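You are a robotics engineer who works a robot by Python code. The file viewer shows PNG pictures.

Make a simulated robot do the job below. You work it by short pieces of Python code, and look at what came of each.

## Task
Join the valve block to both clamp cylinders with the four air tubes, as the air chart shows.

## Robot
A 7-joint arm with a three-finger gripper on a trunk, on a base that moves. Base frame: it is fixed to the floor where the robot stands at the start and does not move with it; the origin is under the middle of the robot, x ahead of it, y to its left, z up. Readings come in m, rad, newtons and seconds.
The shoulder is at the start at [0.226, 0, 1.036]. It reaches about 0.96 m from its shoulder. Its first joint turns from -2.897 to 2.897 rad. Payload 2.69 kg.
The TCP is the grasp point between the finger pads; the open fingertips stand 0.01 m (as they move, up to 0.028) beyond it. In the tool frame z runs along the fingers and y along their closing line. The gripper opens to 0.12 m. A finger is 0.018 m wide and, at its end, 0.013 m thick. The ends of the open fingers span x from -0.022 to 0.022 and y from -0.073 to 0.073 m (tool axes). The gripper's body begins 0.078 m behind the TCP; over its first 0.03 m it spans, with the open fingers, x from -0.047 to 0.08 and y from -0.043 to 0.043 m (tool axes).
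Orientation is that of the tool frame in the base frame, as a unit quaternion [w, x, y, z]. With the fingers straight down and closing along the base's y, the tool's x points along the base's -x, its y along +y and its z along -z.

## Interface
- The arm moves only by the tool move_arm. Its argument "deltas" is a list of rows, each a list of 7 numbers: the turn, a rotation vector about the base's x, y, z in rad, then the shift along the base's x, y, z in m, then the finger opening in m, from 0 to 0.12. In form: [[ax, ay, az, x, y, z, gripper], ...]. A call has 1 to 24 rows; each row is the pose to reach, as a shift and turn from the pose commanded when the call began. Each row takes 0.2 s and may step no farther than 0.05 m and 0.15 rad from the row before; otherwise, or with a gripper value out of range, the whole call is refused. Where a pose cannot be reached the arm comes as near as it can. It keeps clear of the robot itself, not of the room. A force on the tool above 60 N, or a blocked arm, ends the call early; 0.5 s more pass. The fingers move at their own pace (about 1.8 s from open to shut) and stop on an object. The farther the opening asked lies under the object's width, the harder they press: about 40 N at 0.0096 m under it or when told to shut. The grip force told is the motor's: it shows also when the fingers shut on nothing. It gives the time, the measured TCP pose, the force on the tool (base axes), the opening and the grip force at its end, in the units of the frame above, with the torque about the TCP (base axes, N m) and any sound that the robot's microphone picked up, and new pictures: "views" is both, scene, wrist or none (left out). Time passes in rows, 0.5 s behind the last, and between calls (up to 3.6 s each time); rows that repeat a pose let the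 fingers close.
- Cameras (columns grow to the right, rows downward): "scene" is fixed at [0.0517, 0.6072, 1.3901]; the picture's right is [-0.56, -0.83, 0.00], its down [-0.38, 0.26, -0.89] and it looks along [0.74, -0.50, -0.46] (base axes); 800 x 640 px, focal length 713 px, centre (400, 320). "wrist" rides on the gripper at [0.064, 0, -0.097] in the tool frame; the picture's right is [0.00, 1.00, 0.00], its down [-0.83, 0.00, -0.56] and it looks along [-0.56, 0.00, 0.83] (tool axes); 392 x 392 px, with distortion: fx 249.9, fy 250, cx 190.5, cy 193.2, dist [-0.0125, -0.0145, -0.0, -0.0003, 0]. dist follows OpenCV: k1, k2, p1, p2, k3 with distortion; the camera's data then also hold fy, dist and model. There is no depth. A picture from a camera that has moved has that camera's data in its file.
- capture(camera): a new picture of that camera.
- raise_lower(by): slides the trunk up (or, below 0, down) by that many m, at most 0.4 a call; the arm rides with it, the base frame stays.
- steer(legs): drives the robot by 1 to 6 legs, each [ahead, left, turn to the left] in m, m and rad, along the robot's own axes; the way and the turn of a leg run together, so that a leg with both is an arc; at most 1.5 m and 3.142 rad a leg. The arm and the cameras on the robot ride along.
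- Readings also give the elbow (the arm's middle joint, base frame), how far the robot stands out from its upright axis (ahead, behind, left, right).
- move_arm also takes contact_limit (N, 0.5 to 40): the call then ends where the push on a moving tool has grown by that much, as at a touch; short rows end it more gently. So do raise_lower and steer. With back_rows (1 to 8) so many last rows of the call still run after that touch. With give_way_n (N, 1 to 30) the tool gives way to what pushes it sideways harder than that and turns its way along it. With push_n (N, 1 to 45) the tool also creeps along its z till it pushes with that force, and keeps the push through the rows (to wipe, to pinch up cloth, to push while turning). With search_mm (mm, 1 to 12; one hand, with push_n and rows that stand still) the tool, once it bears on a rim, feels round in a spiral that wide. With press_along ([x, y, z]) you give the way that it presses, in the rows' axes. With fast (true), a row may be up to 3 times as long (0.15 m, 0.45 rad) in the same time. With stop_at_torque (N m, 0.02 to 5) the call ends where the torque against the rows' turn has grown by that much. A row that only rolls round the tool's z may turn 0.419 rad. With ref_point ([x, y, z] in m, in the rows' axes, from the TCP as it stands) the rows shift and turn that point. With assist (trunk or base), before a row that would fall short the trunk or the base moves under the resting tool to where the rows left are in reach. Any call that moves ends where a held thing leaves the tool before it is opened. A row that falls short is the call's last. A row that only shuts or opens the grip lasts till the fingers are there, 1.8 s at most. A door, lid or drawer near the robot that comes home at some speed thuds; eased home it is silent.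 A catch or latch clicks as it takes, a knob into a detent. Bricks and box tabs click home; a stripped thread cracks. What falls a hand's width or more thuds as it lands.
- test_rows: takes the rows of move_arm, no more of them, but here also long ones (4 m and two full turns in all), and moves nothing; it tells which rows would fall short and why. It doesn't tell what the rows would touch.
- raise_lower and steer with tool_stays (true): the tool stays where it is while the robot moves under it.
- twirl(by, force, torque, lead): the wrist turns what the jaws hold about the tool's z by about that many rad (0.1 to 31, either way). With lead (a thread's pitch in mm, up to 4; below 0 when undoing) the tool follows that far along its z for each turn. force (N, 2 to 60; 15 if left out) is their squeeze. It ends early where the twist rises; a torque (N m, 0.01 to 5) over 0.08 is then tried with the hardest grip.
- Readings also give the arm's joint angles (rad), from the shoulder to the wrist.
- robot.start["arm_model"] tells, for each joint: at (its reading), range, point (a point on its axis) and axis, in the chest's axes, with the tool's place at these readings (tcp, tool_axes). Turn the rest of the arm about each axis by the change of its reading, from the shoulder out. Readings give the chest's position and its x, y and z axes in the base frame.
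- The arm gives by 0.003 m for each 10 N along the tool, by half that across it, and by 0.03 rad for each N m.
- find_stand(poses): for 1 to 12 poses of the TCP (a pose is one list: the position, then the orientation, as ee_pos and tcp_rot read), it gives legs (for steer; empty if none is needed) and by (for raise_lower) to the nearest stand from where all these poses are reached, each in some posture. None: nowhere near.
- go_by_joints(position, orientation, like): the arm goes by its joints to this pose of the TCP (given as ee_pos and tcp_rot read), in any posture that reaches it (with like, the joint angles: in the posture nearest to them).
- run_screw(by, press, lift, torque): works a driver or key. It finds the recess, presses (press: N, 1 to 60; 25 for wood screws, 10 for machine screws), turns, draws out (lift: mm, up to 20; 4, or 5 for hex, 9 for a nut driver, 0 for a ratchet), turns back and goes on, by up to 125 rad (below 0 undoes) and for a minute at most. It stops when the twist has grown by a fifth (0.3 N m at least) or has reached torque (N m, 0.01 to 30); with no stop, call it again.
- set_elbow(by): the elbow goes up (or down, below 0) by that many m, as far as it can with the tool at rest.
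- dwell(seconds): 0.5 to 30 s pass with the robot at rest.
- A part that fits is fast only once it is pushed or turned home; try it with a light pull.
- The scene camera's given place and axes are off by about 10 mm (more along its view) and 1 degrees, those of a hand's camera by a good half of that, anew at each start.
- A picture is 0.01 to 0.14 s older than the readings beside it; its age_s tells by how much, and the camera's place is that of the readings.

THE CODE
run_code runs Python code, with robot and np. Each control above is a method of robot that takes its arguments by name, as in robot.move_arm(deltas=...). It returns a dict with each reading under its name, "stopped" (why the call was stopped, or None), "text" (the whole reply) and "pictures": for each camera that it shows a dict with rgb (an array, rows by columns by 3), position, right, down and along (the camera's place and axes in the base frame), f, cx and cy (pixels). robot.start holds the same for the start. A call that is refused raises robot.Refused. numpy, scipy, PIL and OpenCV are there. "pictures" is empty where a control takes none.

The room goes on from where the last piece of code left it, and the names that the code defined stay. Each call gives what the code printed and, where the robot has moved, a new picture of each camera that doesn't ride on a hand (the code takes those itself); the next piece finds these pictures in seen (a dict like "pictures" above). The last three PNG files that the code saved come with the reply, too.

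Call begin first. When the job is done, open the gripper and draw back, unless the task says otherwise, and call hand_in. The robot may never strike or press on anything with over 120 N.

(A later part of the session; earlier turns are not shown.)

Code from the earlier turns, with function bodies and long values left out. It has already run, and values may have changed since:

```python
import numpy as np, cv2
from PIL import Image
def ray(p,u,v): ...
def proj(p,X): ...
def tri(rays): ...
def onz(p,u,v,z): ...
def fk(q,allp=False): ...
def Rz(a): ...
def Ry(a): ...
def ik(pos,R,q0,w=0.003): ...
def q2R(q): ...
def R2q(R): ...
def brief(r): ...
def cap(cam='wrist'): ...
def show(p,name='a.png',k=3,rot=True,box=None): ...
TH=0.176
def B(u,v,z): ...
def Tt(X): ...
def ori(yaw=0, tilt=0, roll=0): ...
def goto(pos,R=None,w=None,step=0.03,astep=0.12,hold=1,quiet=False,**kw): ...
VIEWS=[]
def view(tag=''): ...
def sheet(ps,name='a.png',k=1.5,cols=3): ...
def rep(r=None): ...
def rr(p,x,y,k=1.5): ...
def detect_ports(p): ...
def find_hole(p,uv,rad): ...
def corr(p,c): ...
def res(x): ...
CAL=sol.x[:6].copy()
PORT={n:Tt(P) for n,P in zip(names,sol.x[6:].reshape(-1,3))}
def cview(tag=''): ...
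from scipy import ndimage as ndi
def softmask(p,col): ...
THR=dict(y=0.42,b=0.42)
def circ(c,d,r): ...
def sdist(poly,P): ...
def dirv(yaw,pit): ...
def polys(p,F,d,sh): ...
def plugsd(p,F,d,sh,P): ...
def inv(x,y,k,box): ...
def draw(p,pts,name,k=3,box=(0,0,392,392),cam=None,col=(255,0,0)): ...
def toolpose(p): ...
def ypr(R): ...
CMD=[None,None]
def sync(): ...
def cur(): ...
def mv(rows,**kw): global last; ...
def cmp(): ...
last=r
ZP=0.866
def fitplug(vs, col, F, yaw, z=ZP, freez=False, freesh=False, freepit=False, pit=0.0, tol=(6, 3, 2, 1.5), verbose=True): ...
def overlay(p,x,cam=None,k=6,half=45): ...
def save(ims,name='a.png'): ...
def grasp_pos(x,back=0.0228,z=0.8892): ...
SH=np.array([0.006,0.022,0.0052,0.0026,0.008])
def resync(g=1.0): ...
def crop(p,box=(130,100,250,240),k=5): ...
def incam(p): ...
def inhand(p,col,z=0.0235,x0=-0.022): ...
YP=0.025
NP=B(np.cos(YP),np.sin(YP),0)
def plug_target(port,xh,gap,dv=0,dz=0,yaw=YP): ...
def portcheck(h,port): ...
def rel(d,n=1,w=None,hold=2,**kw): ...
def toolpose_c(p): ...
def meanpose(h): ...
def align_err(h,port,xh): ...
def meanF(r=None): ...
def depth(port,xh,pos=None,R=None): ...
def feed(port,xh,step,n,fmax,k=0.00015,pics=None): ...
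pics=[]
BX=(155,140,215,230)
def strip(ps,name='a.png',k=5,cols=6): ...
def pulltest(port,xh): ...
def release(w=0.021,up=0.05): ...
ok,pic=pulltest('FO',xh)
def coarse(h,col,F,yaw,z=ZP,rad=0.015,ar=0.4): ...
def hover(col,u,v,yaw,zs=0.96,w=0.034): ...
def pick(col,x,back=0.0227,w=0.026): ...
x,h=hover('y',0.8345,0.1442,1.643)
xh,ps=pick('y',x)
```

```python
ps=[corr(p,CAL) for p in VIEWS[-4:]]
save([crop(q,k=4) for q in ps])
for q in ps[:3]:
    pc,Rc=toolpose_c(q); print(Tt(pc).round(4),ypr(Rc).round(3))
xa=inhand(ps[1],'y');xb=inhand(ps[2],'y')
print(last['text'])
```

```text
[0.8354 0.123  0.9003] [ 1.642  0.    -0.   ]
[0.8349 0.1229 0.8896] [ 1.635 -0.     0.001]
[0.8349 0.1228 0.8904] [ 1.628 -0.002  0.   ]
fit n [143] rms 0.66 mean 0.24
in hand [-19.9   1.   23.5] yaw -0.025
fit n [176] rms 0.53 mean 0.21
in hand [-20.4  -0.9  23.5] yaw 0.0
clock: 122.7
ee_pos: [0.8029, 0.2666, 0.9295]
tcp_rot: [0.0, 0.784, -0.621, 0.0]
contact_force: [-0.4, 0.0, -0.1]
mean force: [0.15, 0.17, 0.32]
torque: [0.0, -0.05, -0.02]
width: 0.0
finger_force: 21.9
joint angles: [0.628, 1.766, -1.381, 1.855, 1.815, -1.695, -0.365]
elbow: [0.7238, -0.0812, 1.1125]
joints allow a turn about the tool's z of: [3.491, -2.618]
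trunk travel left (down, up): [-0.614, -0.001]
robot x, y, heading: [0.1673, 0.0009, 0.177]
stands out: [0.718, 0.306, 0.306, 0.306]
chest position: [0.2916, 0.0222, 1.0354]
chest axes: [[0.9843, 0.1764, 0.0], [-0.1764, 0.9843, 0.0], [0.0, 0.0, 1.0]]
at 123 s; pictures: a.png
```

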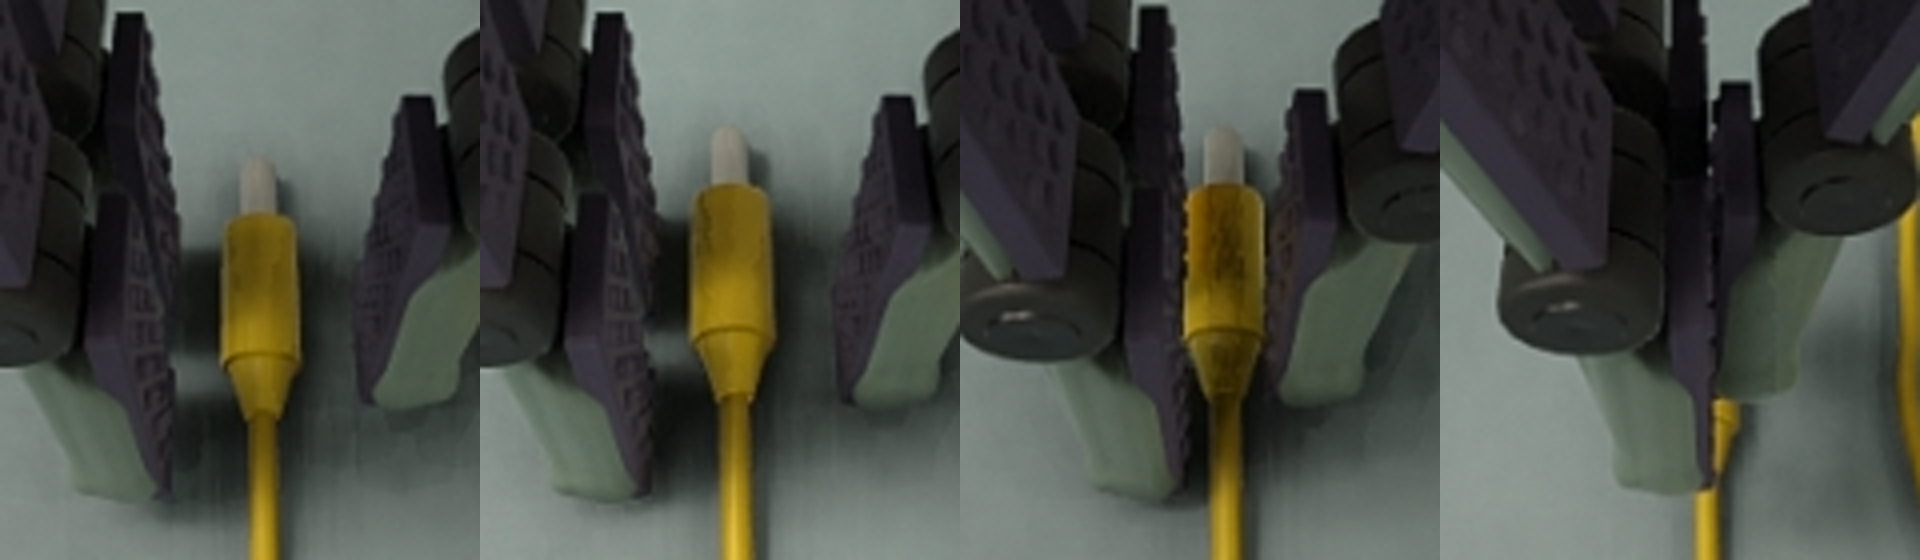

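```python
def touchdown(fz=1.5,zmin=0.884):
    for i in range(14):
        F=meanF()
        if F[2]>fz or CMD[0][2]<zmin: break
        rel([0,0,-0.0007],hold=3); print('   down cmd',CMD[0][2].round(4),'meas',last['ee_pos'][2],'Fz',meanF()[2].round(1))
def pick(col,x,back=0.0227,w=0.022):
    goto(grasp_pos(x,back,z=0.902),ori(x[3]-TH,0),w=w,step=0.01,hold=3,quiet=True); resync(0.7); h=cview()
    x=fitplug([h],col,x[:3],x[3],tol=(3,2,1.5)); print('plug',Tt(x[:3]).round(4),round(x[3]-TH,3))
    r=goto(grasp_pos(x,back,z=0.890),ori(x[3]-TH,0),step=0.003,hold=3)
    touchdown(); h1=cview()
    xt=inhand(h1,col,z=0.022)
    if abs(xt[0]+back)>0.0008:
        rel([0,0,0.0015],hold=0); rel(CMD[1]@[xt[0]+back,0,0],hold=1); rel([0,0,-0.0015],hold=3); touchdown(); h1=cview(); xt=inhand(h1,col,z=0.022)
    rel([0,0,0],w=0.0,hold=5); rep(); h2=cview()
    rel([0,0,0.008],n=4,hold=0)
    rel([0,0,0.035],n=4,hold=2); rep(); h3=cview()
    xh=inhand(h3,col,z=0.022) if last['width']>0.009 else None
    return xh,[h1,h2,h3]
x,h=hover('y',0.8345,0.1442,1.643)
xh,ps=pick('y',x)
save([crop(q,k=4) for q in [h]+ps])
```

```text
coarse score 1.0 [0.838  0.1466 0.866 ] 1.563
fit n [119] rms 0.48 mean 0.22
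plug [0.8381 0.1452 0.866 ] 1.63
fit n [143] rms 0.55 mean 0.38
plug [0.8366 0.1439 0.866 ] 1.64
T [0.8387 0.1203 0.8911] ypr [ 1.636 -0.001 -0.002] F [ 0.2 -0.   0.2] M [-0.03  0.02  0.03] w 0.022 g 0.0 q [ 0.64  1.71 -1.44  1.89  1.74 -1.64 -0.37] stop None t 127.5
   > mean force: [-0.18, -0.03, 0.21]
   down cmd 0.8893 meas 0.8909 Fz 0.1
   down cmd 0.8886 meas 0.8887 Fz 0.5
   down cmd 0.8879 meas 0.8888 Fz 0.4
   down cmd 0.8872 meas 0.8884 Fz 0.4
   down cmd 0.8865 meas 0.8884 Fz 2.7
fit n [154] rms 0.68 mean 0.22
in hand [-24.   -0.8  22. ] yaw 0.014
fit n [166] rms 0.66 mean 0.25
in hand [-22.4  -0.7  22. ] yaw -0.001
T [0.8392 0.1213 0.8869] ypr [1.643 0.    0.   ] F [0.3 0.6 1.9] M [-0.01  0.02  0.  ] w 0.012 g 39.9 q [ 0.63  1.7  -1.45  1.89  1.74 -1.64 -0.37] stop None t 136.0
   > mean force: [0.07, 0.04, 1.58]
T [0.8391 0.1204 0.9301] ypr [1.643 0.    0.   ] F [ 0.8 -0.1 -0.4] M [ 0.01 -0.   -0.01] w 0.012 g 39.9 q [ 0.62  1.76 -1.38  1.85  1.81 -1.7  -0.39] stop None t 138.4
   > mean force: [-0.01, 0.21, 0.06]
fit n [135] rms 0.54 mean -0.49
in hand [-23.2  -1.1  22. ] yaw 0.012
at 138 s; pictures: scene, a.png
```

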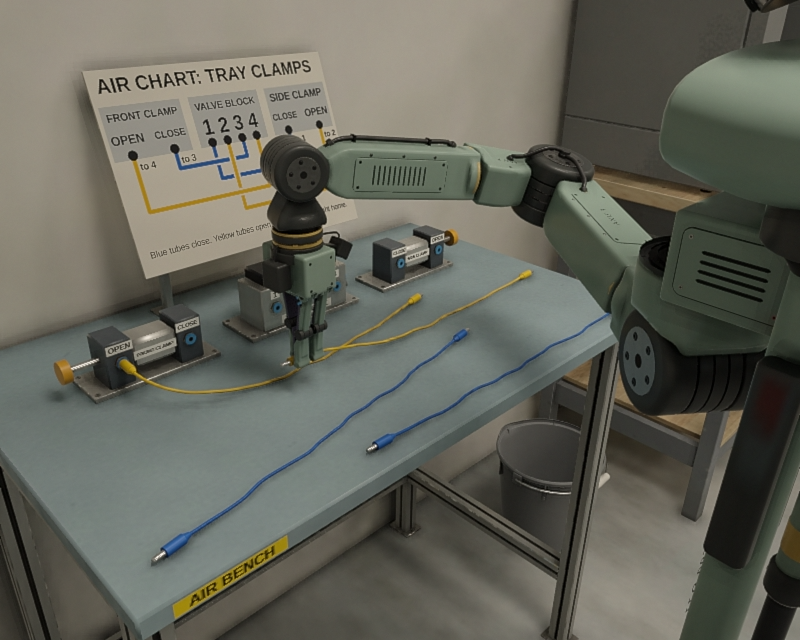

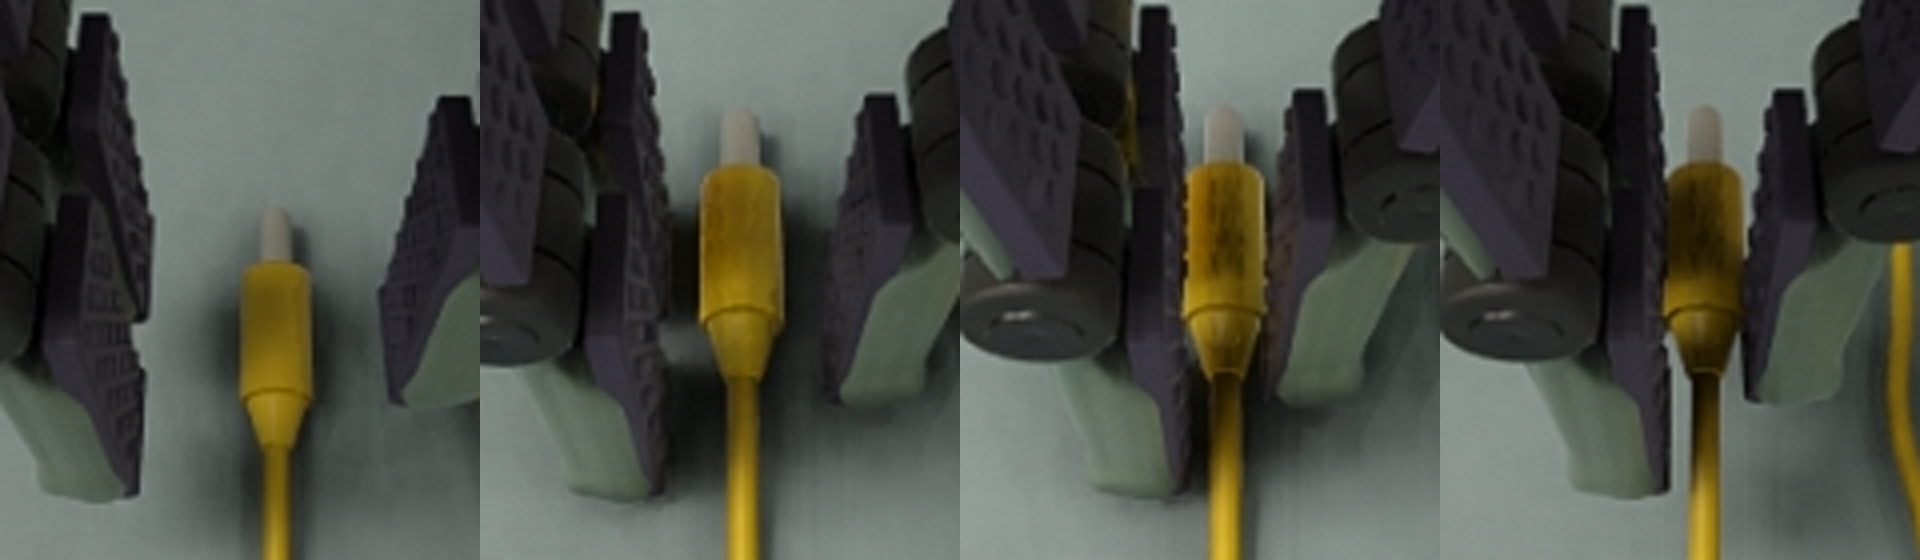

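```python
def carry(port,xh,via=(),dz=0):
    P,R=plug_target(port,xh,0.012,dz=dz)
    for (u,v,z,yaw) in via:
        r=goto(B(u,v,z),ori(yaw,0),step=0.015,astep=0.08,hold=0,quiet=True)
        if r['stopped'] or np.linalg.norm(last['contact_force'])>6: rep(); raise RuntimeError('carry')
    goto(P-0.012*NP+[0,0,0.015],R,step=0.015,astep=0.08,hold=0,quiet=True)
    goto(P,R,step=0.006,hold=3)
def lineup(port,col,xh,dz=0):
    ims=[]
    for gap in (0.008,0.006,None):
        h=cview()
        e,Rm_=align_err(h,port,xh); e=e+[0,0,-dz]
        ims.append(crop(h,(155,170,215,240),8))
        if gap is None:
            rel(Rm_@(e*[0,0.7,0.6]),hold=2)
        else: rel(Rm_@(e*[1,0.9,0.8]+[gap,0,0]),n=2,hold=3)
    return ims
xh[:3]=[-0.023,-0.0013,0.022]; xh[3]=np.pi
carry('V2',xh,via=[(0.86,0.08,0.95,1.0),(0.89,0.03,0.95,0.2)],dz=-0.0008)
h=cview(); inhand(h,'y',z=0.022)
ims=lineup('V2','y',xh,dz=-0.0008)
feed('V2',xh,0.0015,8,5.5)
h=cview(); ims.append(crop(h,(155,170,215,240),8)); save(ims)
```

```text
T [0.943  0.0175 0.9262] ypr [0.026 0.004 0.002] F [-0.6  0.4 -0.3] M [0.   0.02 0.01] w 0.012 g 40.0 q [ 0.71  1.84 -1.53  1.54  1.84 -1.62  0.81] stop None t 146.0
   > mean force: [0.22, -0.19, -0.16]
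fit n [147] rms 0.48 mean 0.1
in hand [-23.5  -1.4  22. ] yaw 0.008
pred [183.1 225.8] found [184.7 224.9]
port-tip (tool mm): pose [-11.5  -0.7  -1.1] picture [-11.2   0.4  -0.8]
pred [183.9 220.3] found [184.2 220.9]
port-tip (tool mm): pose [-7.6 -0.2 -0.4] picture [-7.9  0.2 -0.7]
pred [183.5 220.5] found [184.2 219.4]
port-tip (tool mm): pose [-7.5  0.2 -1. ] picture [-6.8  0.1 -0.4]
0 tip [-5.2  0.7 -0.6] F [ 0.1  0.4 -0. ] M [-0.03  0.01  0.02] ypr [0.026 0.004 0.002] 0.012 None []
1 tip [-3.1 -0.5 -0.6] F [ 0.2 -0.2 -0.2] M [-0.02 -0.01 -0.04] ypr [0.026 0.004 0.002] 0.012 None []
2 tip [-1.  -0.  -2.1] F [-0.2  0.1 -0.1] M [-0.01 -0.02  0.01] ypr [0.026 0.004 0.002] 0.012 None []
3 tip [ 1.3 -0.5  0.1] F [0.2 0.1 0.2] M [-0.02 -0.01  0.  ] ypr [0.026 0.004 0.002] 0.012 None []
4 tip [ 2.1 -0.   0.4] F [0.6 0.4 0.4] M [0.   0.   0.02] ypr [0.026 0.004 0.002] 0.012 None []
5 tip [ 2.2  0.8 -0.3] F [-1.   1.5 -1.4] M [0.02 0.06 0.09] ypr [0.028 0.004 0.004] 0.012 None []
6 tip [ 4.7  0.1 -0.5] F [-2.7  1.2 -0.2] M [0.03 0.08 0.03] ypr [0.026 0.004 0.004] 0.012 None []
7 tip [ 4.1  0.5 -0.4] F [-3.8  1.1 -0.3] M [0.02 0.1  0.02] ypr [0.026 0.006 0.005] 0.012 None []
at 158 s; pictures: scene, a.png
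```

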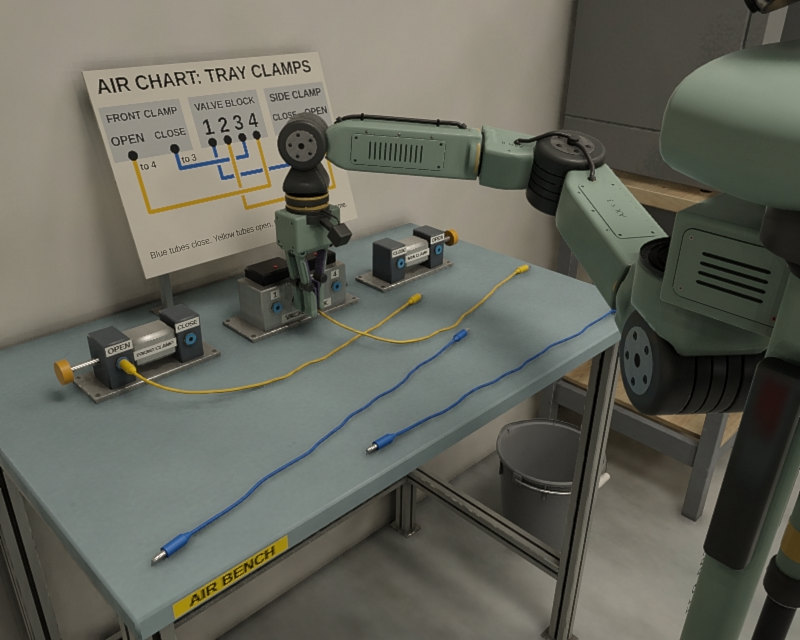

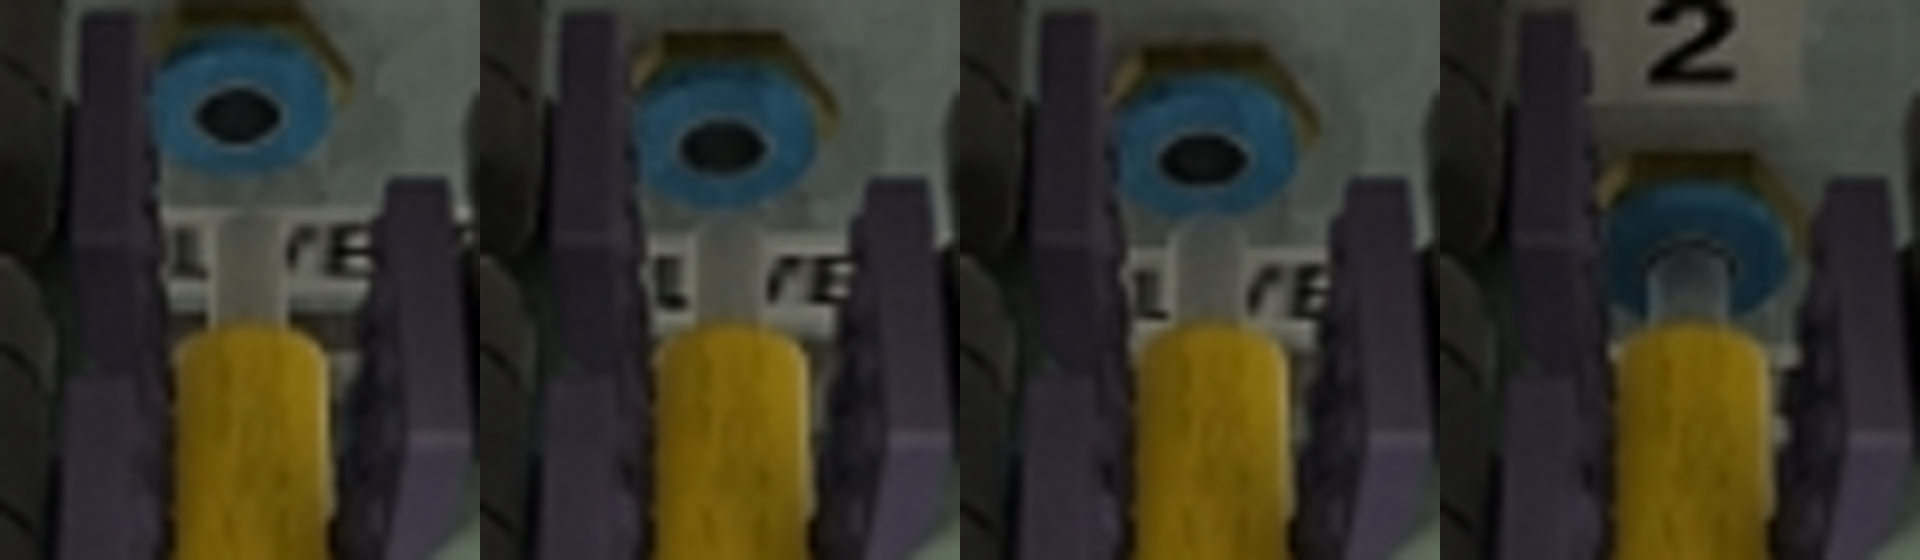

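```python
def home(port,xh):
    pics=[]; feed(port,xh,0.0015,18,20,pics=pics)
    d=depth(port,xh)[0]
    if d<12: print('NOT HOME'); return False,pics[-1]
    return pulltest(port,xh)
ok,pic=home('V2',xh); print(ok)
if ok:
    release()
    goto(B(0.87,-0.14,1.0),ori(0,0),w=0.12,hold=4); h=cview()
    save([crop(pic,BX,8)[:720],cv2.resize(h['rgb'],(720,720))[::-1,::-1]])
```

```text
0 tip [6.5 0.1 1.2] F [-3.3  1.7 -0.4] M [0.03 0.06 0.04] ypr [0.026 0.006 0.005] 0.012 None []
1 tip [7.1 0.3 0.3] F [-4.6  0.8 -0.2] M [0.01 0.09 0.02] ypr [0.024 0.006 0.001] 0.012 None []
2 tip [ 7.7  1.3 -0.5] F [-7.1 -1.2  0.9] M [-0.03  0.12 -0.03] ypr [ 0.022  0.006 -0.001] 0.012 None []
3 tip [ 8.5 -0.  -0.8] F [-9.  -0.6  1.2] M [-0.02  0.15  0.01] ypr [ 0.026  0.01  -0.001] 0.012 None []
4 tip [ 9.9  1.4 -0.3] F [-11.2   0.3   1.3] M [0.01 0.16 0.  ] ypr [0.026 0.01  0.001] 0.012 None []
5 tip [11.   0.9  0.3] F [-10.2  -0.2   0. ] M [-0.    0.21  0.  ] ypr [ 0.024  0.012 -0.001] 0.012 None []
6 tip [12.8  1.1 -0.7] F [-9.5 -0.9  1.5] M [0.   0.13 0.  ] ypr [0.026 0.008 0.001] 0.012 None ['heard: snap']
7 tip [12.8  1.  -0.7] F [-10.5  -1.    0.2] M [0.01 0.22 0.06] ypr [0.024 0.012 0.001] 0.012 None []
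8 tip [12.9  1.1 -0.8] F [-16.5   0.2  -0.1] M [-0.01  0.28  0.04] ypr [ 0.028  0.018 -0.   ] 0.012 None []
9 tip [12.9  1.2 -0.8] F [-19.8  -0.2  -0.4] M [-0.01  0.36  0.03] ypr [ 0.03   0.018 -0.   ] 0.012 None []
10 tip [12.9  1.  -0.8] F [-23.9  -1.1   0.1] M [-0.02  0.42  0.06] ypr [ 0.028  0.022 -0.002] 0.012 None []
eased [13.   1.  -0.7] [-6.1 -0.5 -0.1]
pull [12.9  1.1 -0.8] [-3.3 -0.6  0.1] []
pull [12.9  1.1 -0.7] [ 0.9 -0.7 -0.1] []
pull [12.9  1.  -0.7] [ 6.2 -1.5 -2.1] []
back [12.8  1.1 -0.8] [-1.3 -2.3 -1.6]
True
T [0.9688 0.0177 0.9274] ypr [0.024 0.006 0.001] F [ 0.4 -0.2 -0.2] M [ 0.    0.   -0.01] w 0.0213 g 0.0 q [ 0.64  1.84 -1.56  1.41  1.84 -1.63  0.75] stop None t 173.7
   > mean force: [-0.17, -0.44, -0.31]
T [0.9673 0.018  0.976 ] ypr [0.024 0.006 0.001] F [ 0.8  0.5 -0.3] M [ 0.03  0.02 -0.02] w 0.0213 g 0.0 q [ 0.64  1.9  -1.51  1.36  1.89 -1.7   0.74] stop None t 176.6
T [ 0.8731 -0.1409  1.0019] ypr [ 0.    -0.     0.002] F [0.2 0.1 0.8] M [-0.02 -0.03  0.  ] w 0.1196 g 0.1 q [ 1.13  1.92 -1.36  1.68  1.94 -1.73  0.62] stop None t 178.9
   > mean force: [-0.27, -0.21, 0.22]
at 179 s; pictures: scene, a.png
```

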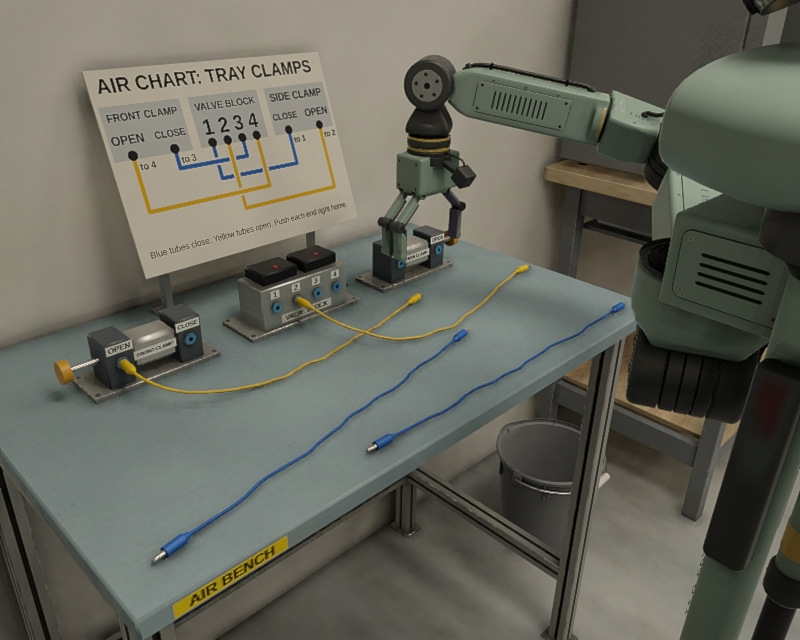

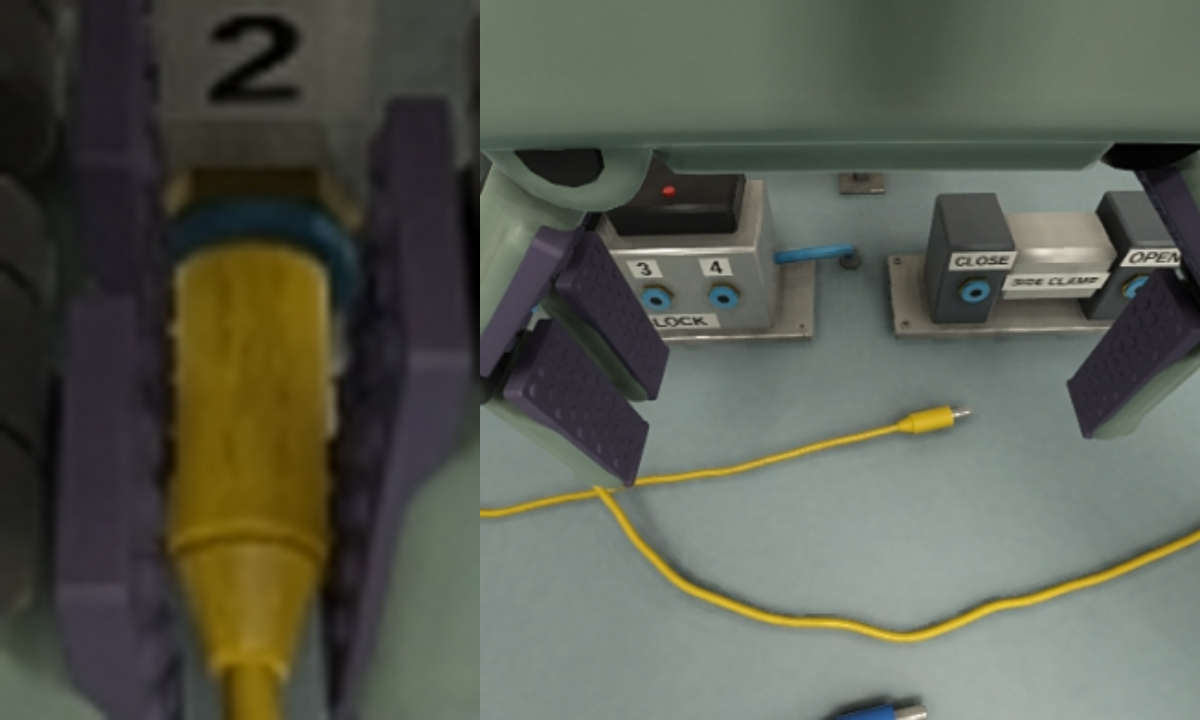

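```python
def est(h,front,back,k,x0=0,y0=0):
    f=Tt(onz(h,391.5-(front[0]-x0)/k,391.5-(front[1]-y0)/k,ZP)); b_=Tt(onz(h,391.5-(back[0]-x0)/k,391.5-(back[1]-y0)/k,ZP))
    o=(f[0],f[1],np.arctan2(*(f-b_)[1::-1])); print(np.round(o,3)); return o
o=est(h,(951,416),(899,428),720/392,480)
x,h=hover('y',*o)
xh,ps=pick('y',x)
save([crop(q,k=4) for q in [h]+ps])
```

```text
[ 0.935 -0.198 -1.328]
coarse score 1.0 [ 0.9339 -0.1974  0.866 ] -1.488
fit n [123] rms 0.42 mean 0.29
plug [ 0.9354 -0.1947  0.866 ] -1.336
fit n [129] rms 0.53 mean 0.08
plug [ 0.9361 -0.1946  0.866 ] -1.384
T [ 0.9313 -0.1718  0.8887] ypr [-1.381  0.002 -0.001] F [ 0.3  0.1 -0.4] M [-0.01 -0.02  0.03] w 0.0216 g 0.1 q [ 1.04  1.83 -1.61  1.54  1.83 -1.54  1.87] stop None t 185.6
   > mean force: [-0.03, -0.29, -0.19]
   down cmd 0.8893 meas 0.8888 Fz -0.1
   down cmd 0.8886 meas 0.887 Fz 1.9
fit n [133] rms 0.65 mean 0.26
in hand [-21.4   0.1  22. ] yaw -0.015
   down cmd 0.8879 meas 0.8881 Fz 2.4
fit n [134] rms 0.58 mean 0.28
in hand [-22.7   0.1  22. ] yaw -0.009
T [ 0.9313 -0.1707  0.8865] ypr [-1.381  0.002 -0.001] F [-0.1  0.3  1.3] M [ 0.02 -0.01 -0.02] w 0.0118 g 39.8 q [ 1.04  1.83 -1.62  1.55  1.84 -1.52  1.87] stop None t 192.5
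   > mean force: [-0.07, 0.01, 1.59]
T [ 0.9324 -0.1698  0.9312] ypr [-1.381  0.002 -0.001] F [-0.4  0.3  0. ] M [-0.01  0.    0.  ] w 0.0118 g 39.5 q [ 1.04  1.88 -1.57  1.51  1.88 -1.59  1.86] stop None t 195.0
   > mean force: [-0.48, -0.28, 0.12]
fit n [142] rms 0.45 mean -0.47
in hand [-23.1  -1.5  22. ] yaw 0.017
at 195 s; pictures: scene, a.png
```

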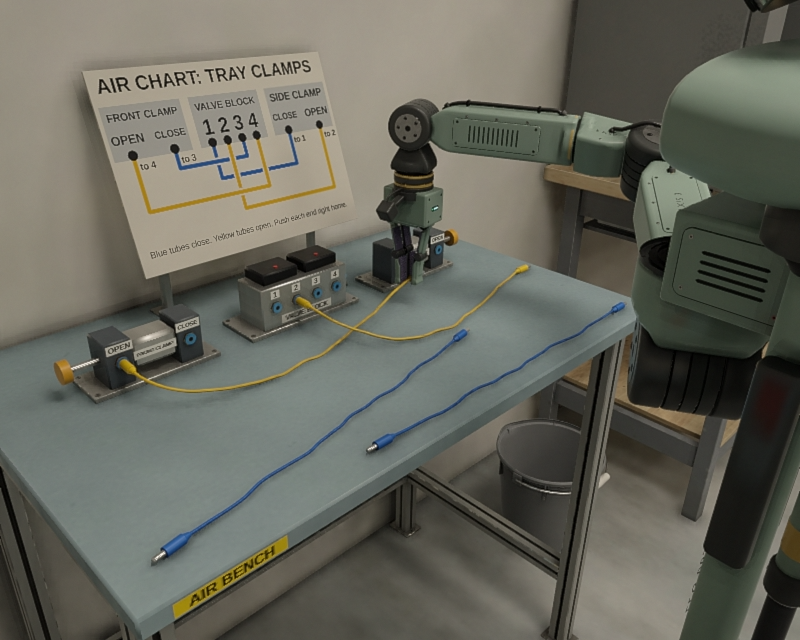

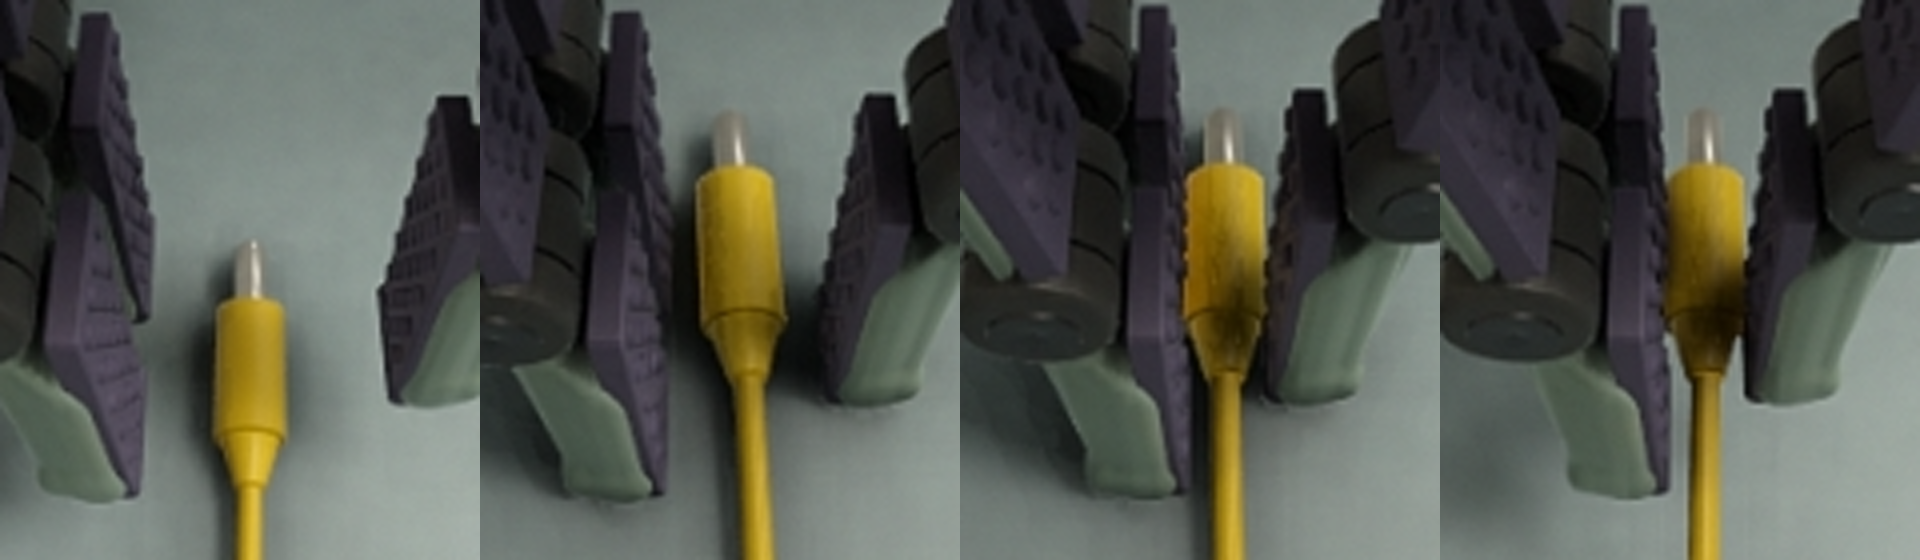

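```python
def start_in(port,col,xh,via,dz=-0.0004):
    xh[1]=-0.0012; xh[3]=np.pi
    carry(port,xh,via=via,dz=dz)
    h=cview(); x2=inhand(h,col,z=0.022)
    if abs(x2[0]-xh[0])>0.0015 or last['width']<0.01: 
        print('plug moved in hand'); save([crop(h)]); return False
    ims=lineup(port,col,xh,dz=dz)
    feed(port,xh,0.0015,8,5.5)
    h=cview(); ims.append(crop(h,(155,170,215,240),8)); save(ims); show(h,'b.png',k=2)
    return depth(port,xh)[0]>3
ok=start_in('V4','y',xh,[(0.915,-0.135,0.93,-0.8),(0.915,-0.085,0.935,-0.25)]); print(ok)
```

```text
T [ 0.9438 -0.0635  0.9251] ypr [ 0.026 -0.     0.004] F [-0.6 -0.6  0.9] M [-0.   -0.02  0.  ] w 0.0118 g 39.8 q [ 0.85  1.79 -1.48  1.54  1.79 -1.66  0.68] stop None t 201.7
   > mean force: [-0.06, 0.11, 0.21]
fit n [137] rms 0.45 mean 0.08
in hand [-22.9  -1.5  22. ] yaw 0.014
pred [186.2 225.5] found [185.  226.6]
port-tip (tool mm): pose [-11.5   0.8  -1.8] picture [-11.6   0.5  -1.9]
pred [184.6 220.8] found [184.9 221.8]
port-tip (tool mm): pose [-7.9  0.3 -0.6] picture [-8.3  0.5 -0.9]
pred [183.1 217.8] found [184.3 218.8]
port-tip (tool mm): pose [-5.3 -0.8 -0.1] picture [-6.   0.2 -0.7]
0 tip [-4.6 -0.3  0.4] F [-0.6  0.  -0.3] M [ 0.02  0.03 -0.01] ypr [ 0.026 -0.     0.004] 0.0118 None []
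1 tip [-2.9  1.9  1.3] F [-0.1 -0.   0.1] M [ 0.02  0.01 -0.03] ypr [ 0.026 -0.     0.004] 0.0118 None []
2 tip [-0.7  0.7  0.4] F [-0.1  0.2 -0.1] M [ 0.06  0.01 -0.05] ypr [ 0.026 -0.     0.004] 0.0118 None []
3 tip [1.  0.5 1.2] F [ 0.3 -0.1 -0.3] M [-0.04 -0.02  0.01] ypr [ 0.026 -0.     0.004] 0.0118 None []
4 tip [1.3 1.  1.4] F [-0.1  0.1 -0.4] M [0.02 0.03 0.  ] ypr [ 0.026 -0.     0.004] 0.0118 None []
5 tip [3.2 1.  0.4] F [-0.9 -0.  -1.6] M [-0.01  0.07 -0.01] ypr [0.024 0.006 0.005] 0.0118 None []
6 tip [ 3.2  1.3 -0.1] F [-2.2  1.  -1.5] M [0.01 0.08 0.05] ypr [0.026 0.005 0.007] 0.0118 None []
7 tip [ 5.7 -0.3 -0.4] F [-3.6  0.4 -0.4] M [-0.    0.1   0.03] ypr [0.024 0.006 0.005] 0.0118 None []
True
at 212 s; pictures: scene, a.png, b.png
```

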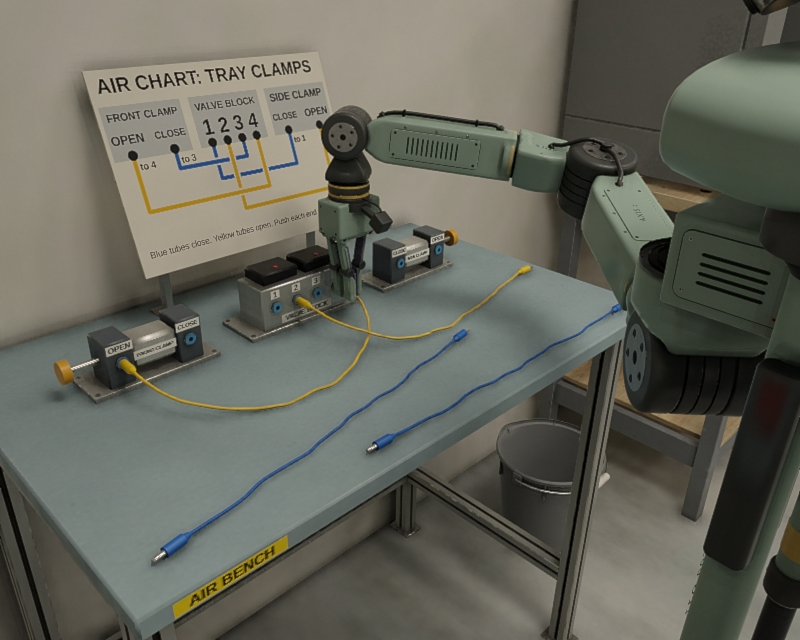

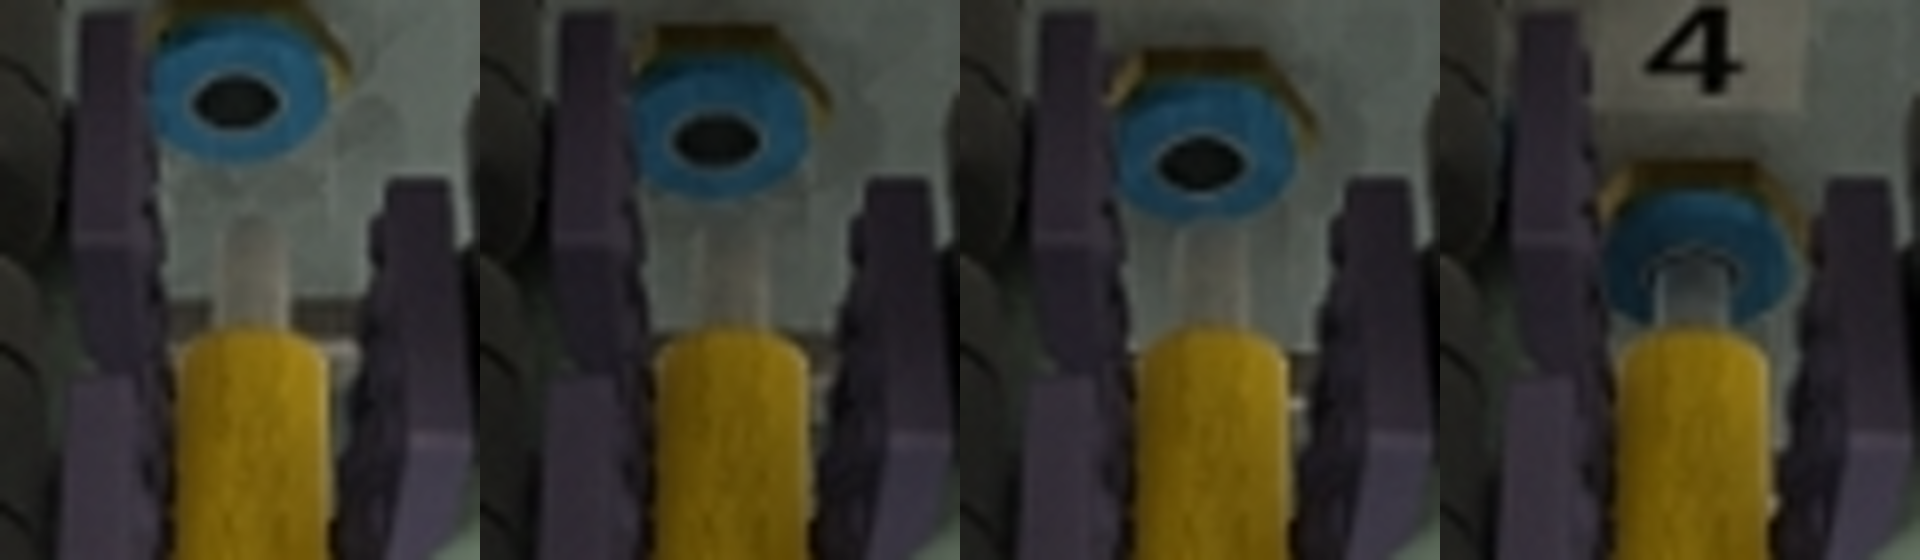

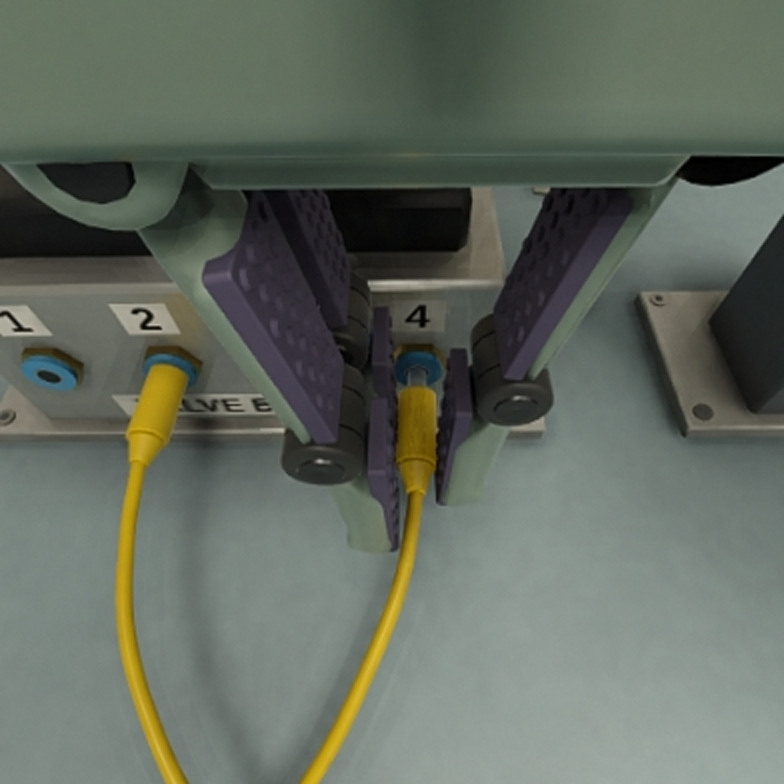

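```python
ok,pic=home('V4',xh); print(ok)
if ok:
    release()
    goto(B(0.78,-0.16,1.0),ori(0,0),w=0.12,hold=4); h=cview()
    save([crop(pic,BX,8)[:720],cv2.resize(h['rgb'],(720,720))[::-1,::-1]])
```

```text
0 tip [ 6.7  0.3 -1. ] F [-3.2  0.8 -0.3] M [ 0.    0.06 -0.01] ypr [0.024 0.006 0.005] 0.0118 None []
1 tip [9.  2.  0.9] F [-3.1  0.2 -0.4] M [0.02 0.08 0.01] ypr [0.024 0.006 0.005] 0.0118 None []
2 tip [ 8.9  0.8 -0.4] F [-5.8  0.   1.3] M [-0.01  0.06 -0.02] ypr [0.024 0.006 0.005] 0.0118 None []
3 tip [ 8.8  0.6 -0.3] F [-7.4  0.4 -0.6] M [0.02 0.13 0.03] ypr [0.024 0.008 0.003] 0.0118 None []
4 tip [10.8  0.5  0.3] F [-9.4 -0.6 -0.7] M [-0.01  0.22 -0.01] ypr [0.024 0.01  0.001] 0.0118 None []
5 tip [10.6  1.2  0. ] F [-11.9  -0.1  -0.6] M [0.04 0.26 0.01] ypr [0.026 0.012 0.003] 0.0118 None []
6 tip [13.5  0.2  0.9] F [-10.6  -0.1   0.7] M [-0.03  0.2   0.01] ypr [0.026 0.008 0.003] 0.0118 None []
7 tip [15.5  0.5  0.1] F [-10.9  -0.2  -0.8] M [0.01 0.2  0.02] ypr [0.026 0.01  0.001] 0.0118 None ['heard: snap']
8 tip [15.5  0.6  0. ] F [-16.   -1.4  -0.9] M [-0.06  0.29 -0.03] ypr [0.026 0.014 0.001] 0.0118 None []
9 tip [15.5  0.5 -0.1] F [-18.6  -0.5  -1.1] M [ 0.    0.35 -0.02] ypr [0.026 0.018 0.004] 0.0118 None []
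10 tip [15.5  0.6 -0.1] F [-22.9  -1.1   1.1] M [-0.    0.4   0.07] ypr [0.028 0.02  0.002] 0.0118 None []
eased [15.5  0.4  0. ] [-5.3  0.1  0.5]
pull [15.5  0.5  0. ] [-1.2  0.1  2.1] []
pull [14.4  1.2  0.6] [4.  0.4 0.4] []
pull [14.3  1.2  0.5] [5.8 1.5 1.9] []
back [14.4  1.2  0.5] [0.6 0.6 1. ]
True
T [ 0.97   -0.0618  0.9261] ypr [ 0.026 -0.002  0.002] F [-0.9 -0.6  0. ] M [-0.01 -0.01 -0.02] w 0.0212 g 0.1 q [ 0.78  1.79 -1.5   1.42  1.78 -1.67  0.62] stop None t 228.0
   > mean force: [0.13, 0.14, 0.09]
T [ 0.9692 -0.063   0.9772] ypr [ 0.026 -0.002  0.002] F [-0.8  0.3  0.7] M [ 0.01 -0.02  0.01] w 0.0212 g 0.2 q [ 0.77  1.86 -1.45  1.36  1.83 -1.74  0.6 ] stop None t 230.9
T [ 0.7794 -0.1589  0.9978] ypr [0.002 0.002 0.002] F [ 0.2 -0.1 -0.5] M [-0.03 -0.01  0.01] w 0.12 g 0.0 q [ 1.38  1.86 -1.22  1.98  1.98 -1.76  0.69] stop None t 233.4
   > mean force: [-0.63, -0.23, 0.2]
at 233 s; pictures: scene, a.png
```

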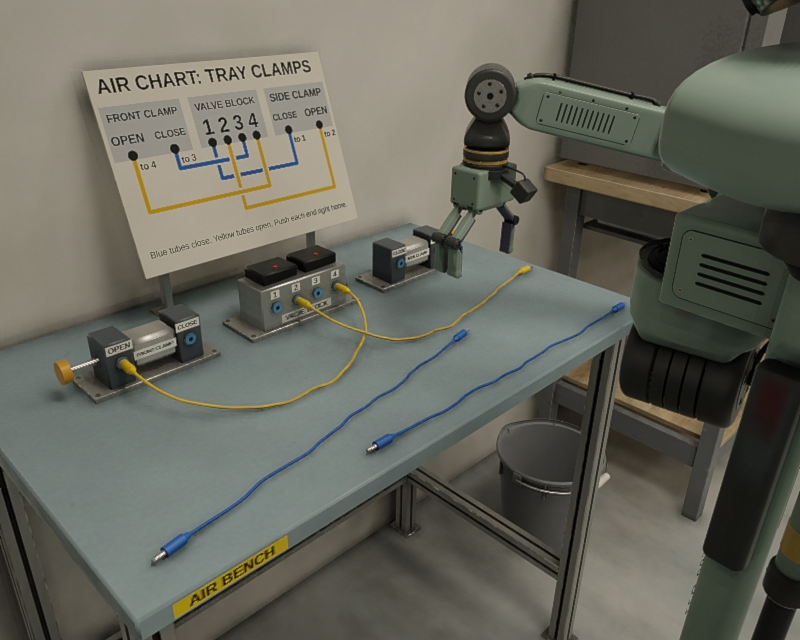

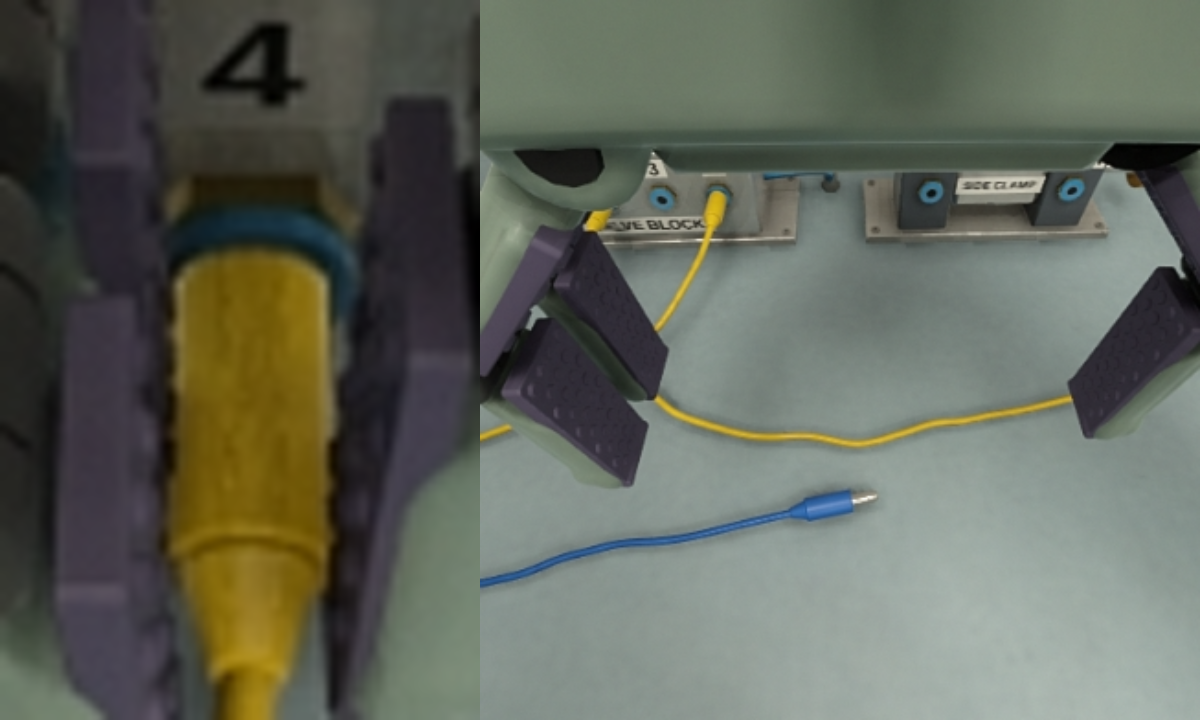

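```python
o=est(h,(851,501),(792,513),720/392,480)
x,h=hover('b',*o)
xh,ps=pick('b',x)
save([crop(q,k=4) for q in [h]+ps])
```

```text
[ 0.792 -0.156 -1.369]
coarse score 1.0 [ 0.791 -0.153  0.866] -1.449
fit n [121] rms 0.41 mean -0.33
plug [ 0.7925 -0.1542  0.866 ] -1.375
fit n [141] rms 0.62 mean -0.18
plug [ 0.7912 -0.1548  0.866 ] -1.375
T [ 0.7887 -0.1325  0.8893] ypr [-1.377  0.003 -0.002] F [ 0.1 -1.1  0.5] M [-0.02  0.01  0.01] w 0.0225 g 0.1 q [ 1.34  1.84 -1.48  2.1   1.86 -1.51  2.14] stop None t 240.1
   > mean force: [-0.17, 0.25, -0.47]
   down cmd 0.8893 meas 0.8906 Fz -0.2
   down cmd 0.8886 meas 0.888 Fz -0.1
   down cmd 0.8879 meas 0.8878 Fz 1.9
fit n [161] rms 0.73 mean -0.1
in hand [-20.9  -0.4  22. ] yaw 0.004
fit n [143] rms 0.63 mean -0.26
in hand [-22.7  -0.4  22. ] yaw -0.012
T [ 0.7876 -0.131   0.8872] ypr [-1.377  0.     0.   ] F [-0.4  0.1  1. ] M [ 0.04 -0.03 -0.04] w 0.0123 g 39.7 q [ 1.34  1.84 -1.48  2.1   1.85 -1.51  2.15] stop None t 246.9
   > mean force: [-0.04, 0.12, 0.69]
T [ 0.7886 -0.1294  0.9312] ypr [-1.377  0.     0.   ] F [ 0.  -0.4 -0.3] M [ 0.01 -0.01 -0.01] w 0.0123 g 39.6 q [ 1.34  1.88 -1.39  2.06  1.93 -1.58  2.13] stop None t 249.2
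   > mean force: [-0.26, 0.08, 0.16]
fit n [131] rms 0.38 mean -0.72
in hand [-23.5  -1.5  22. ] yaw 0.014
at 249 s; pictures: scene, a.png
```

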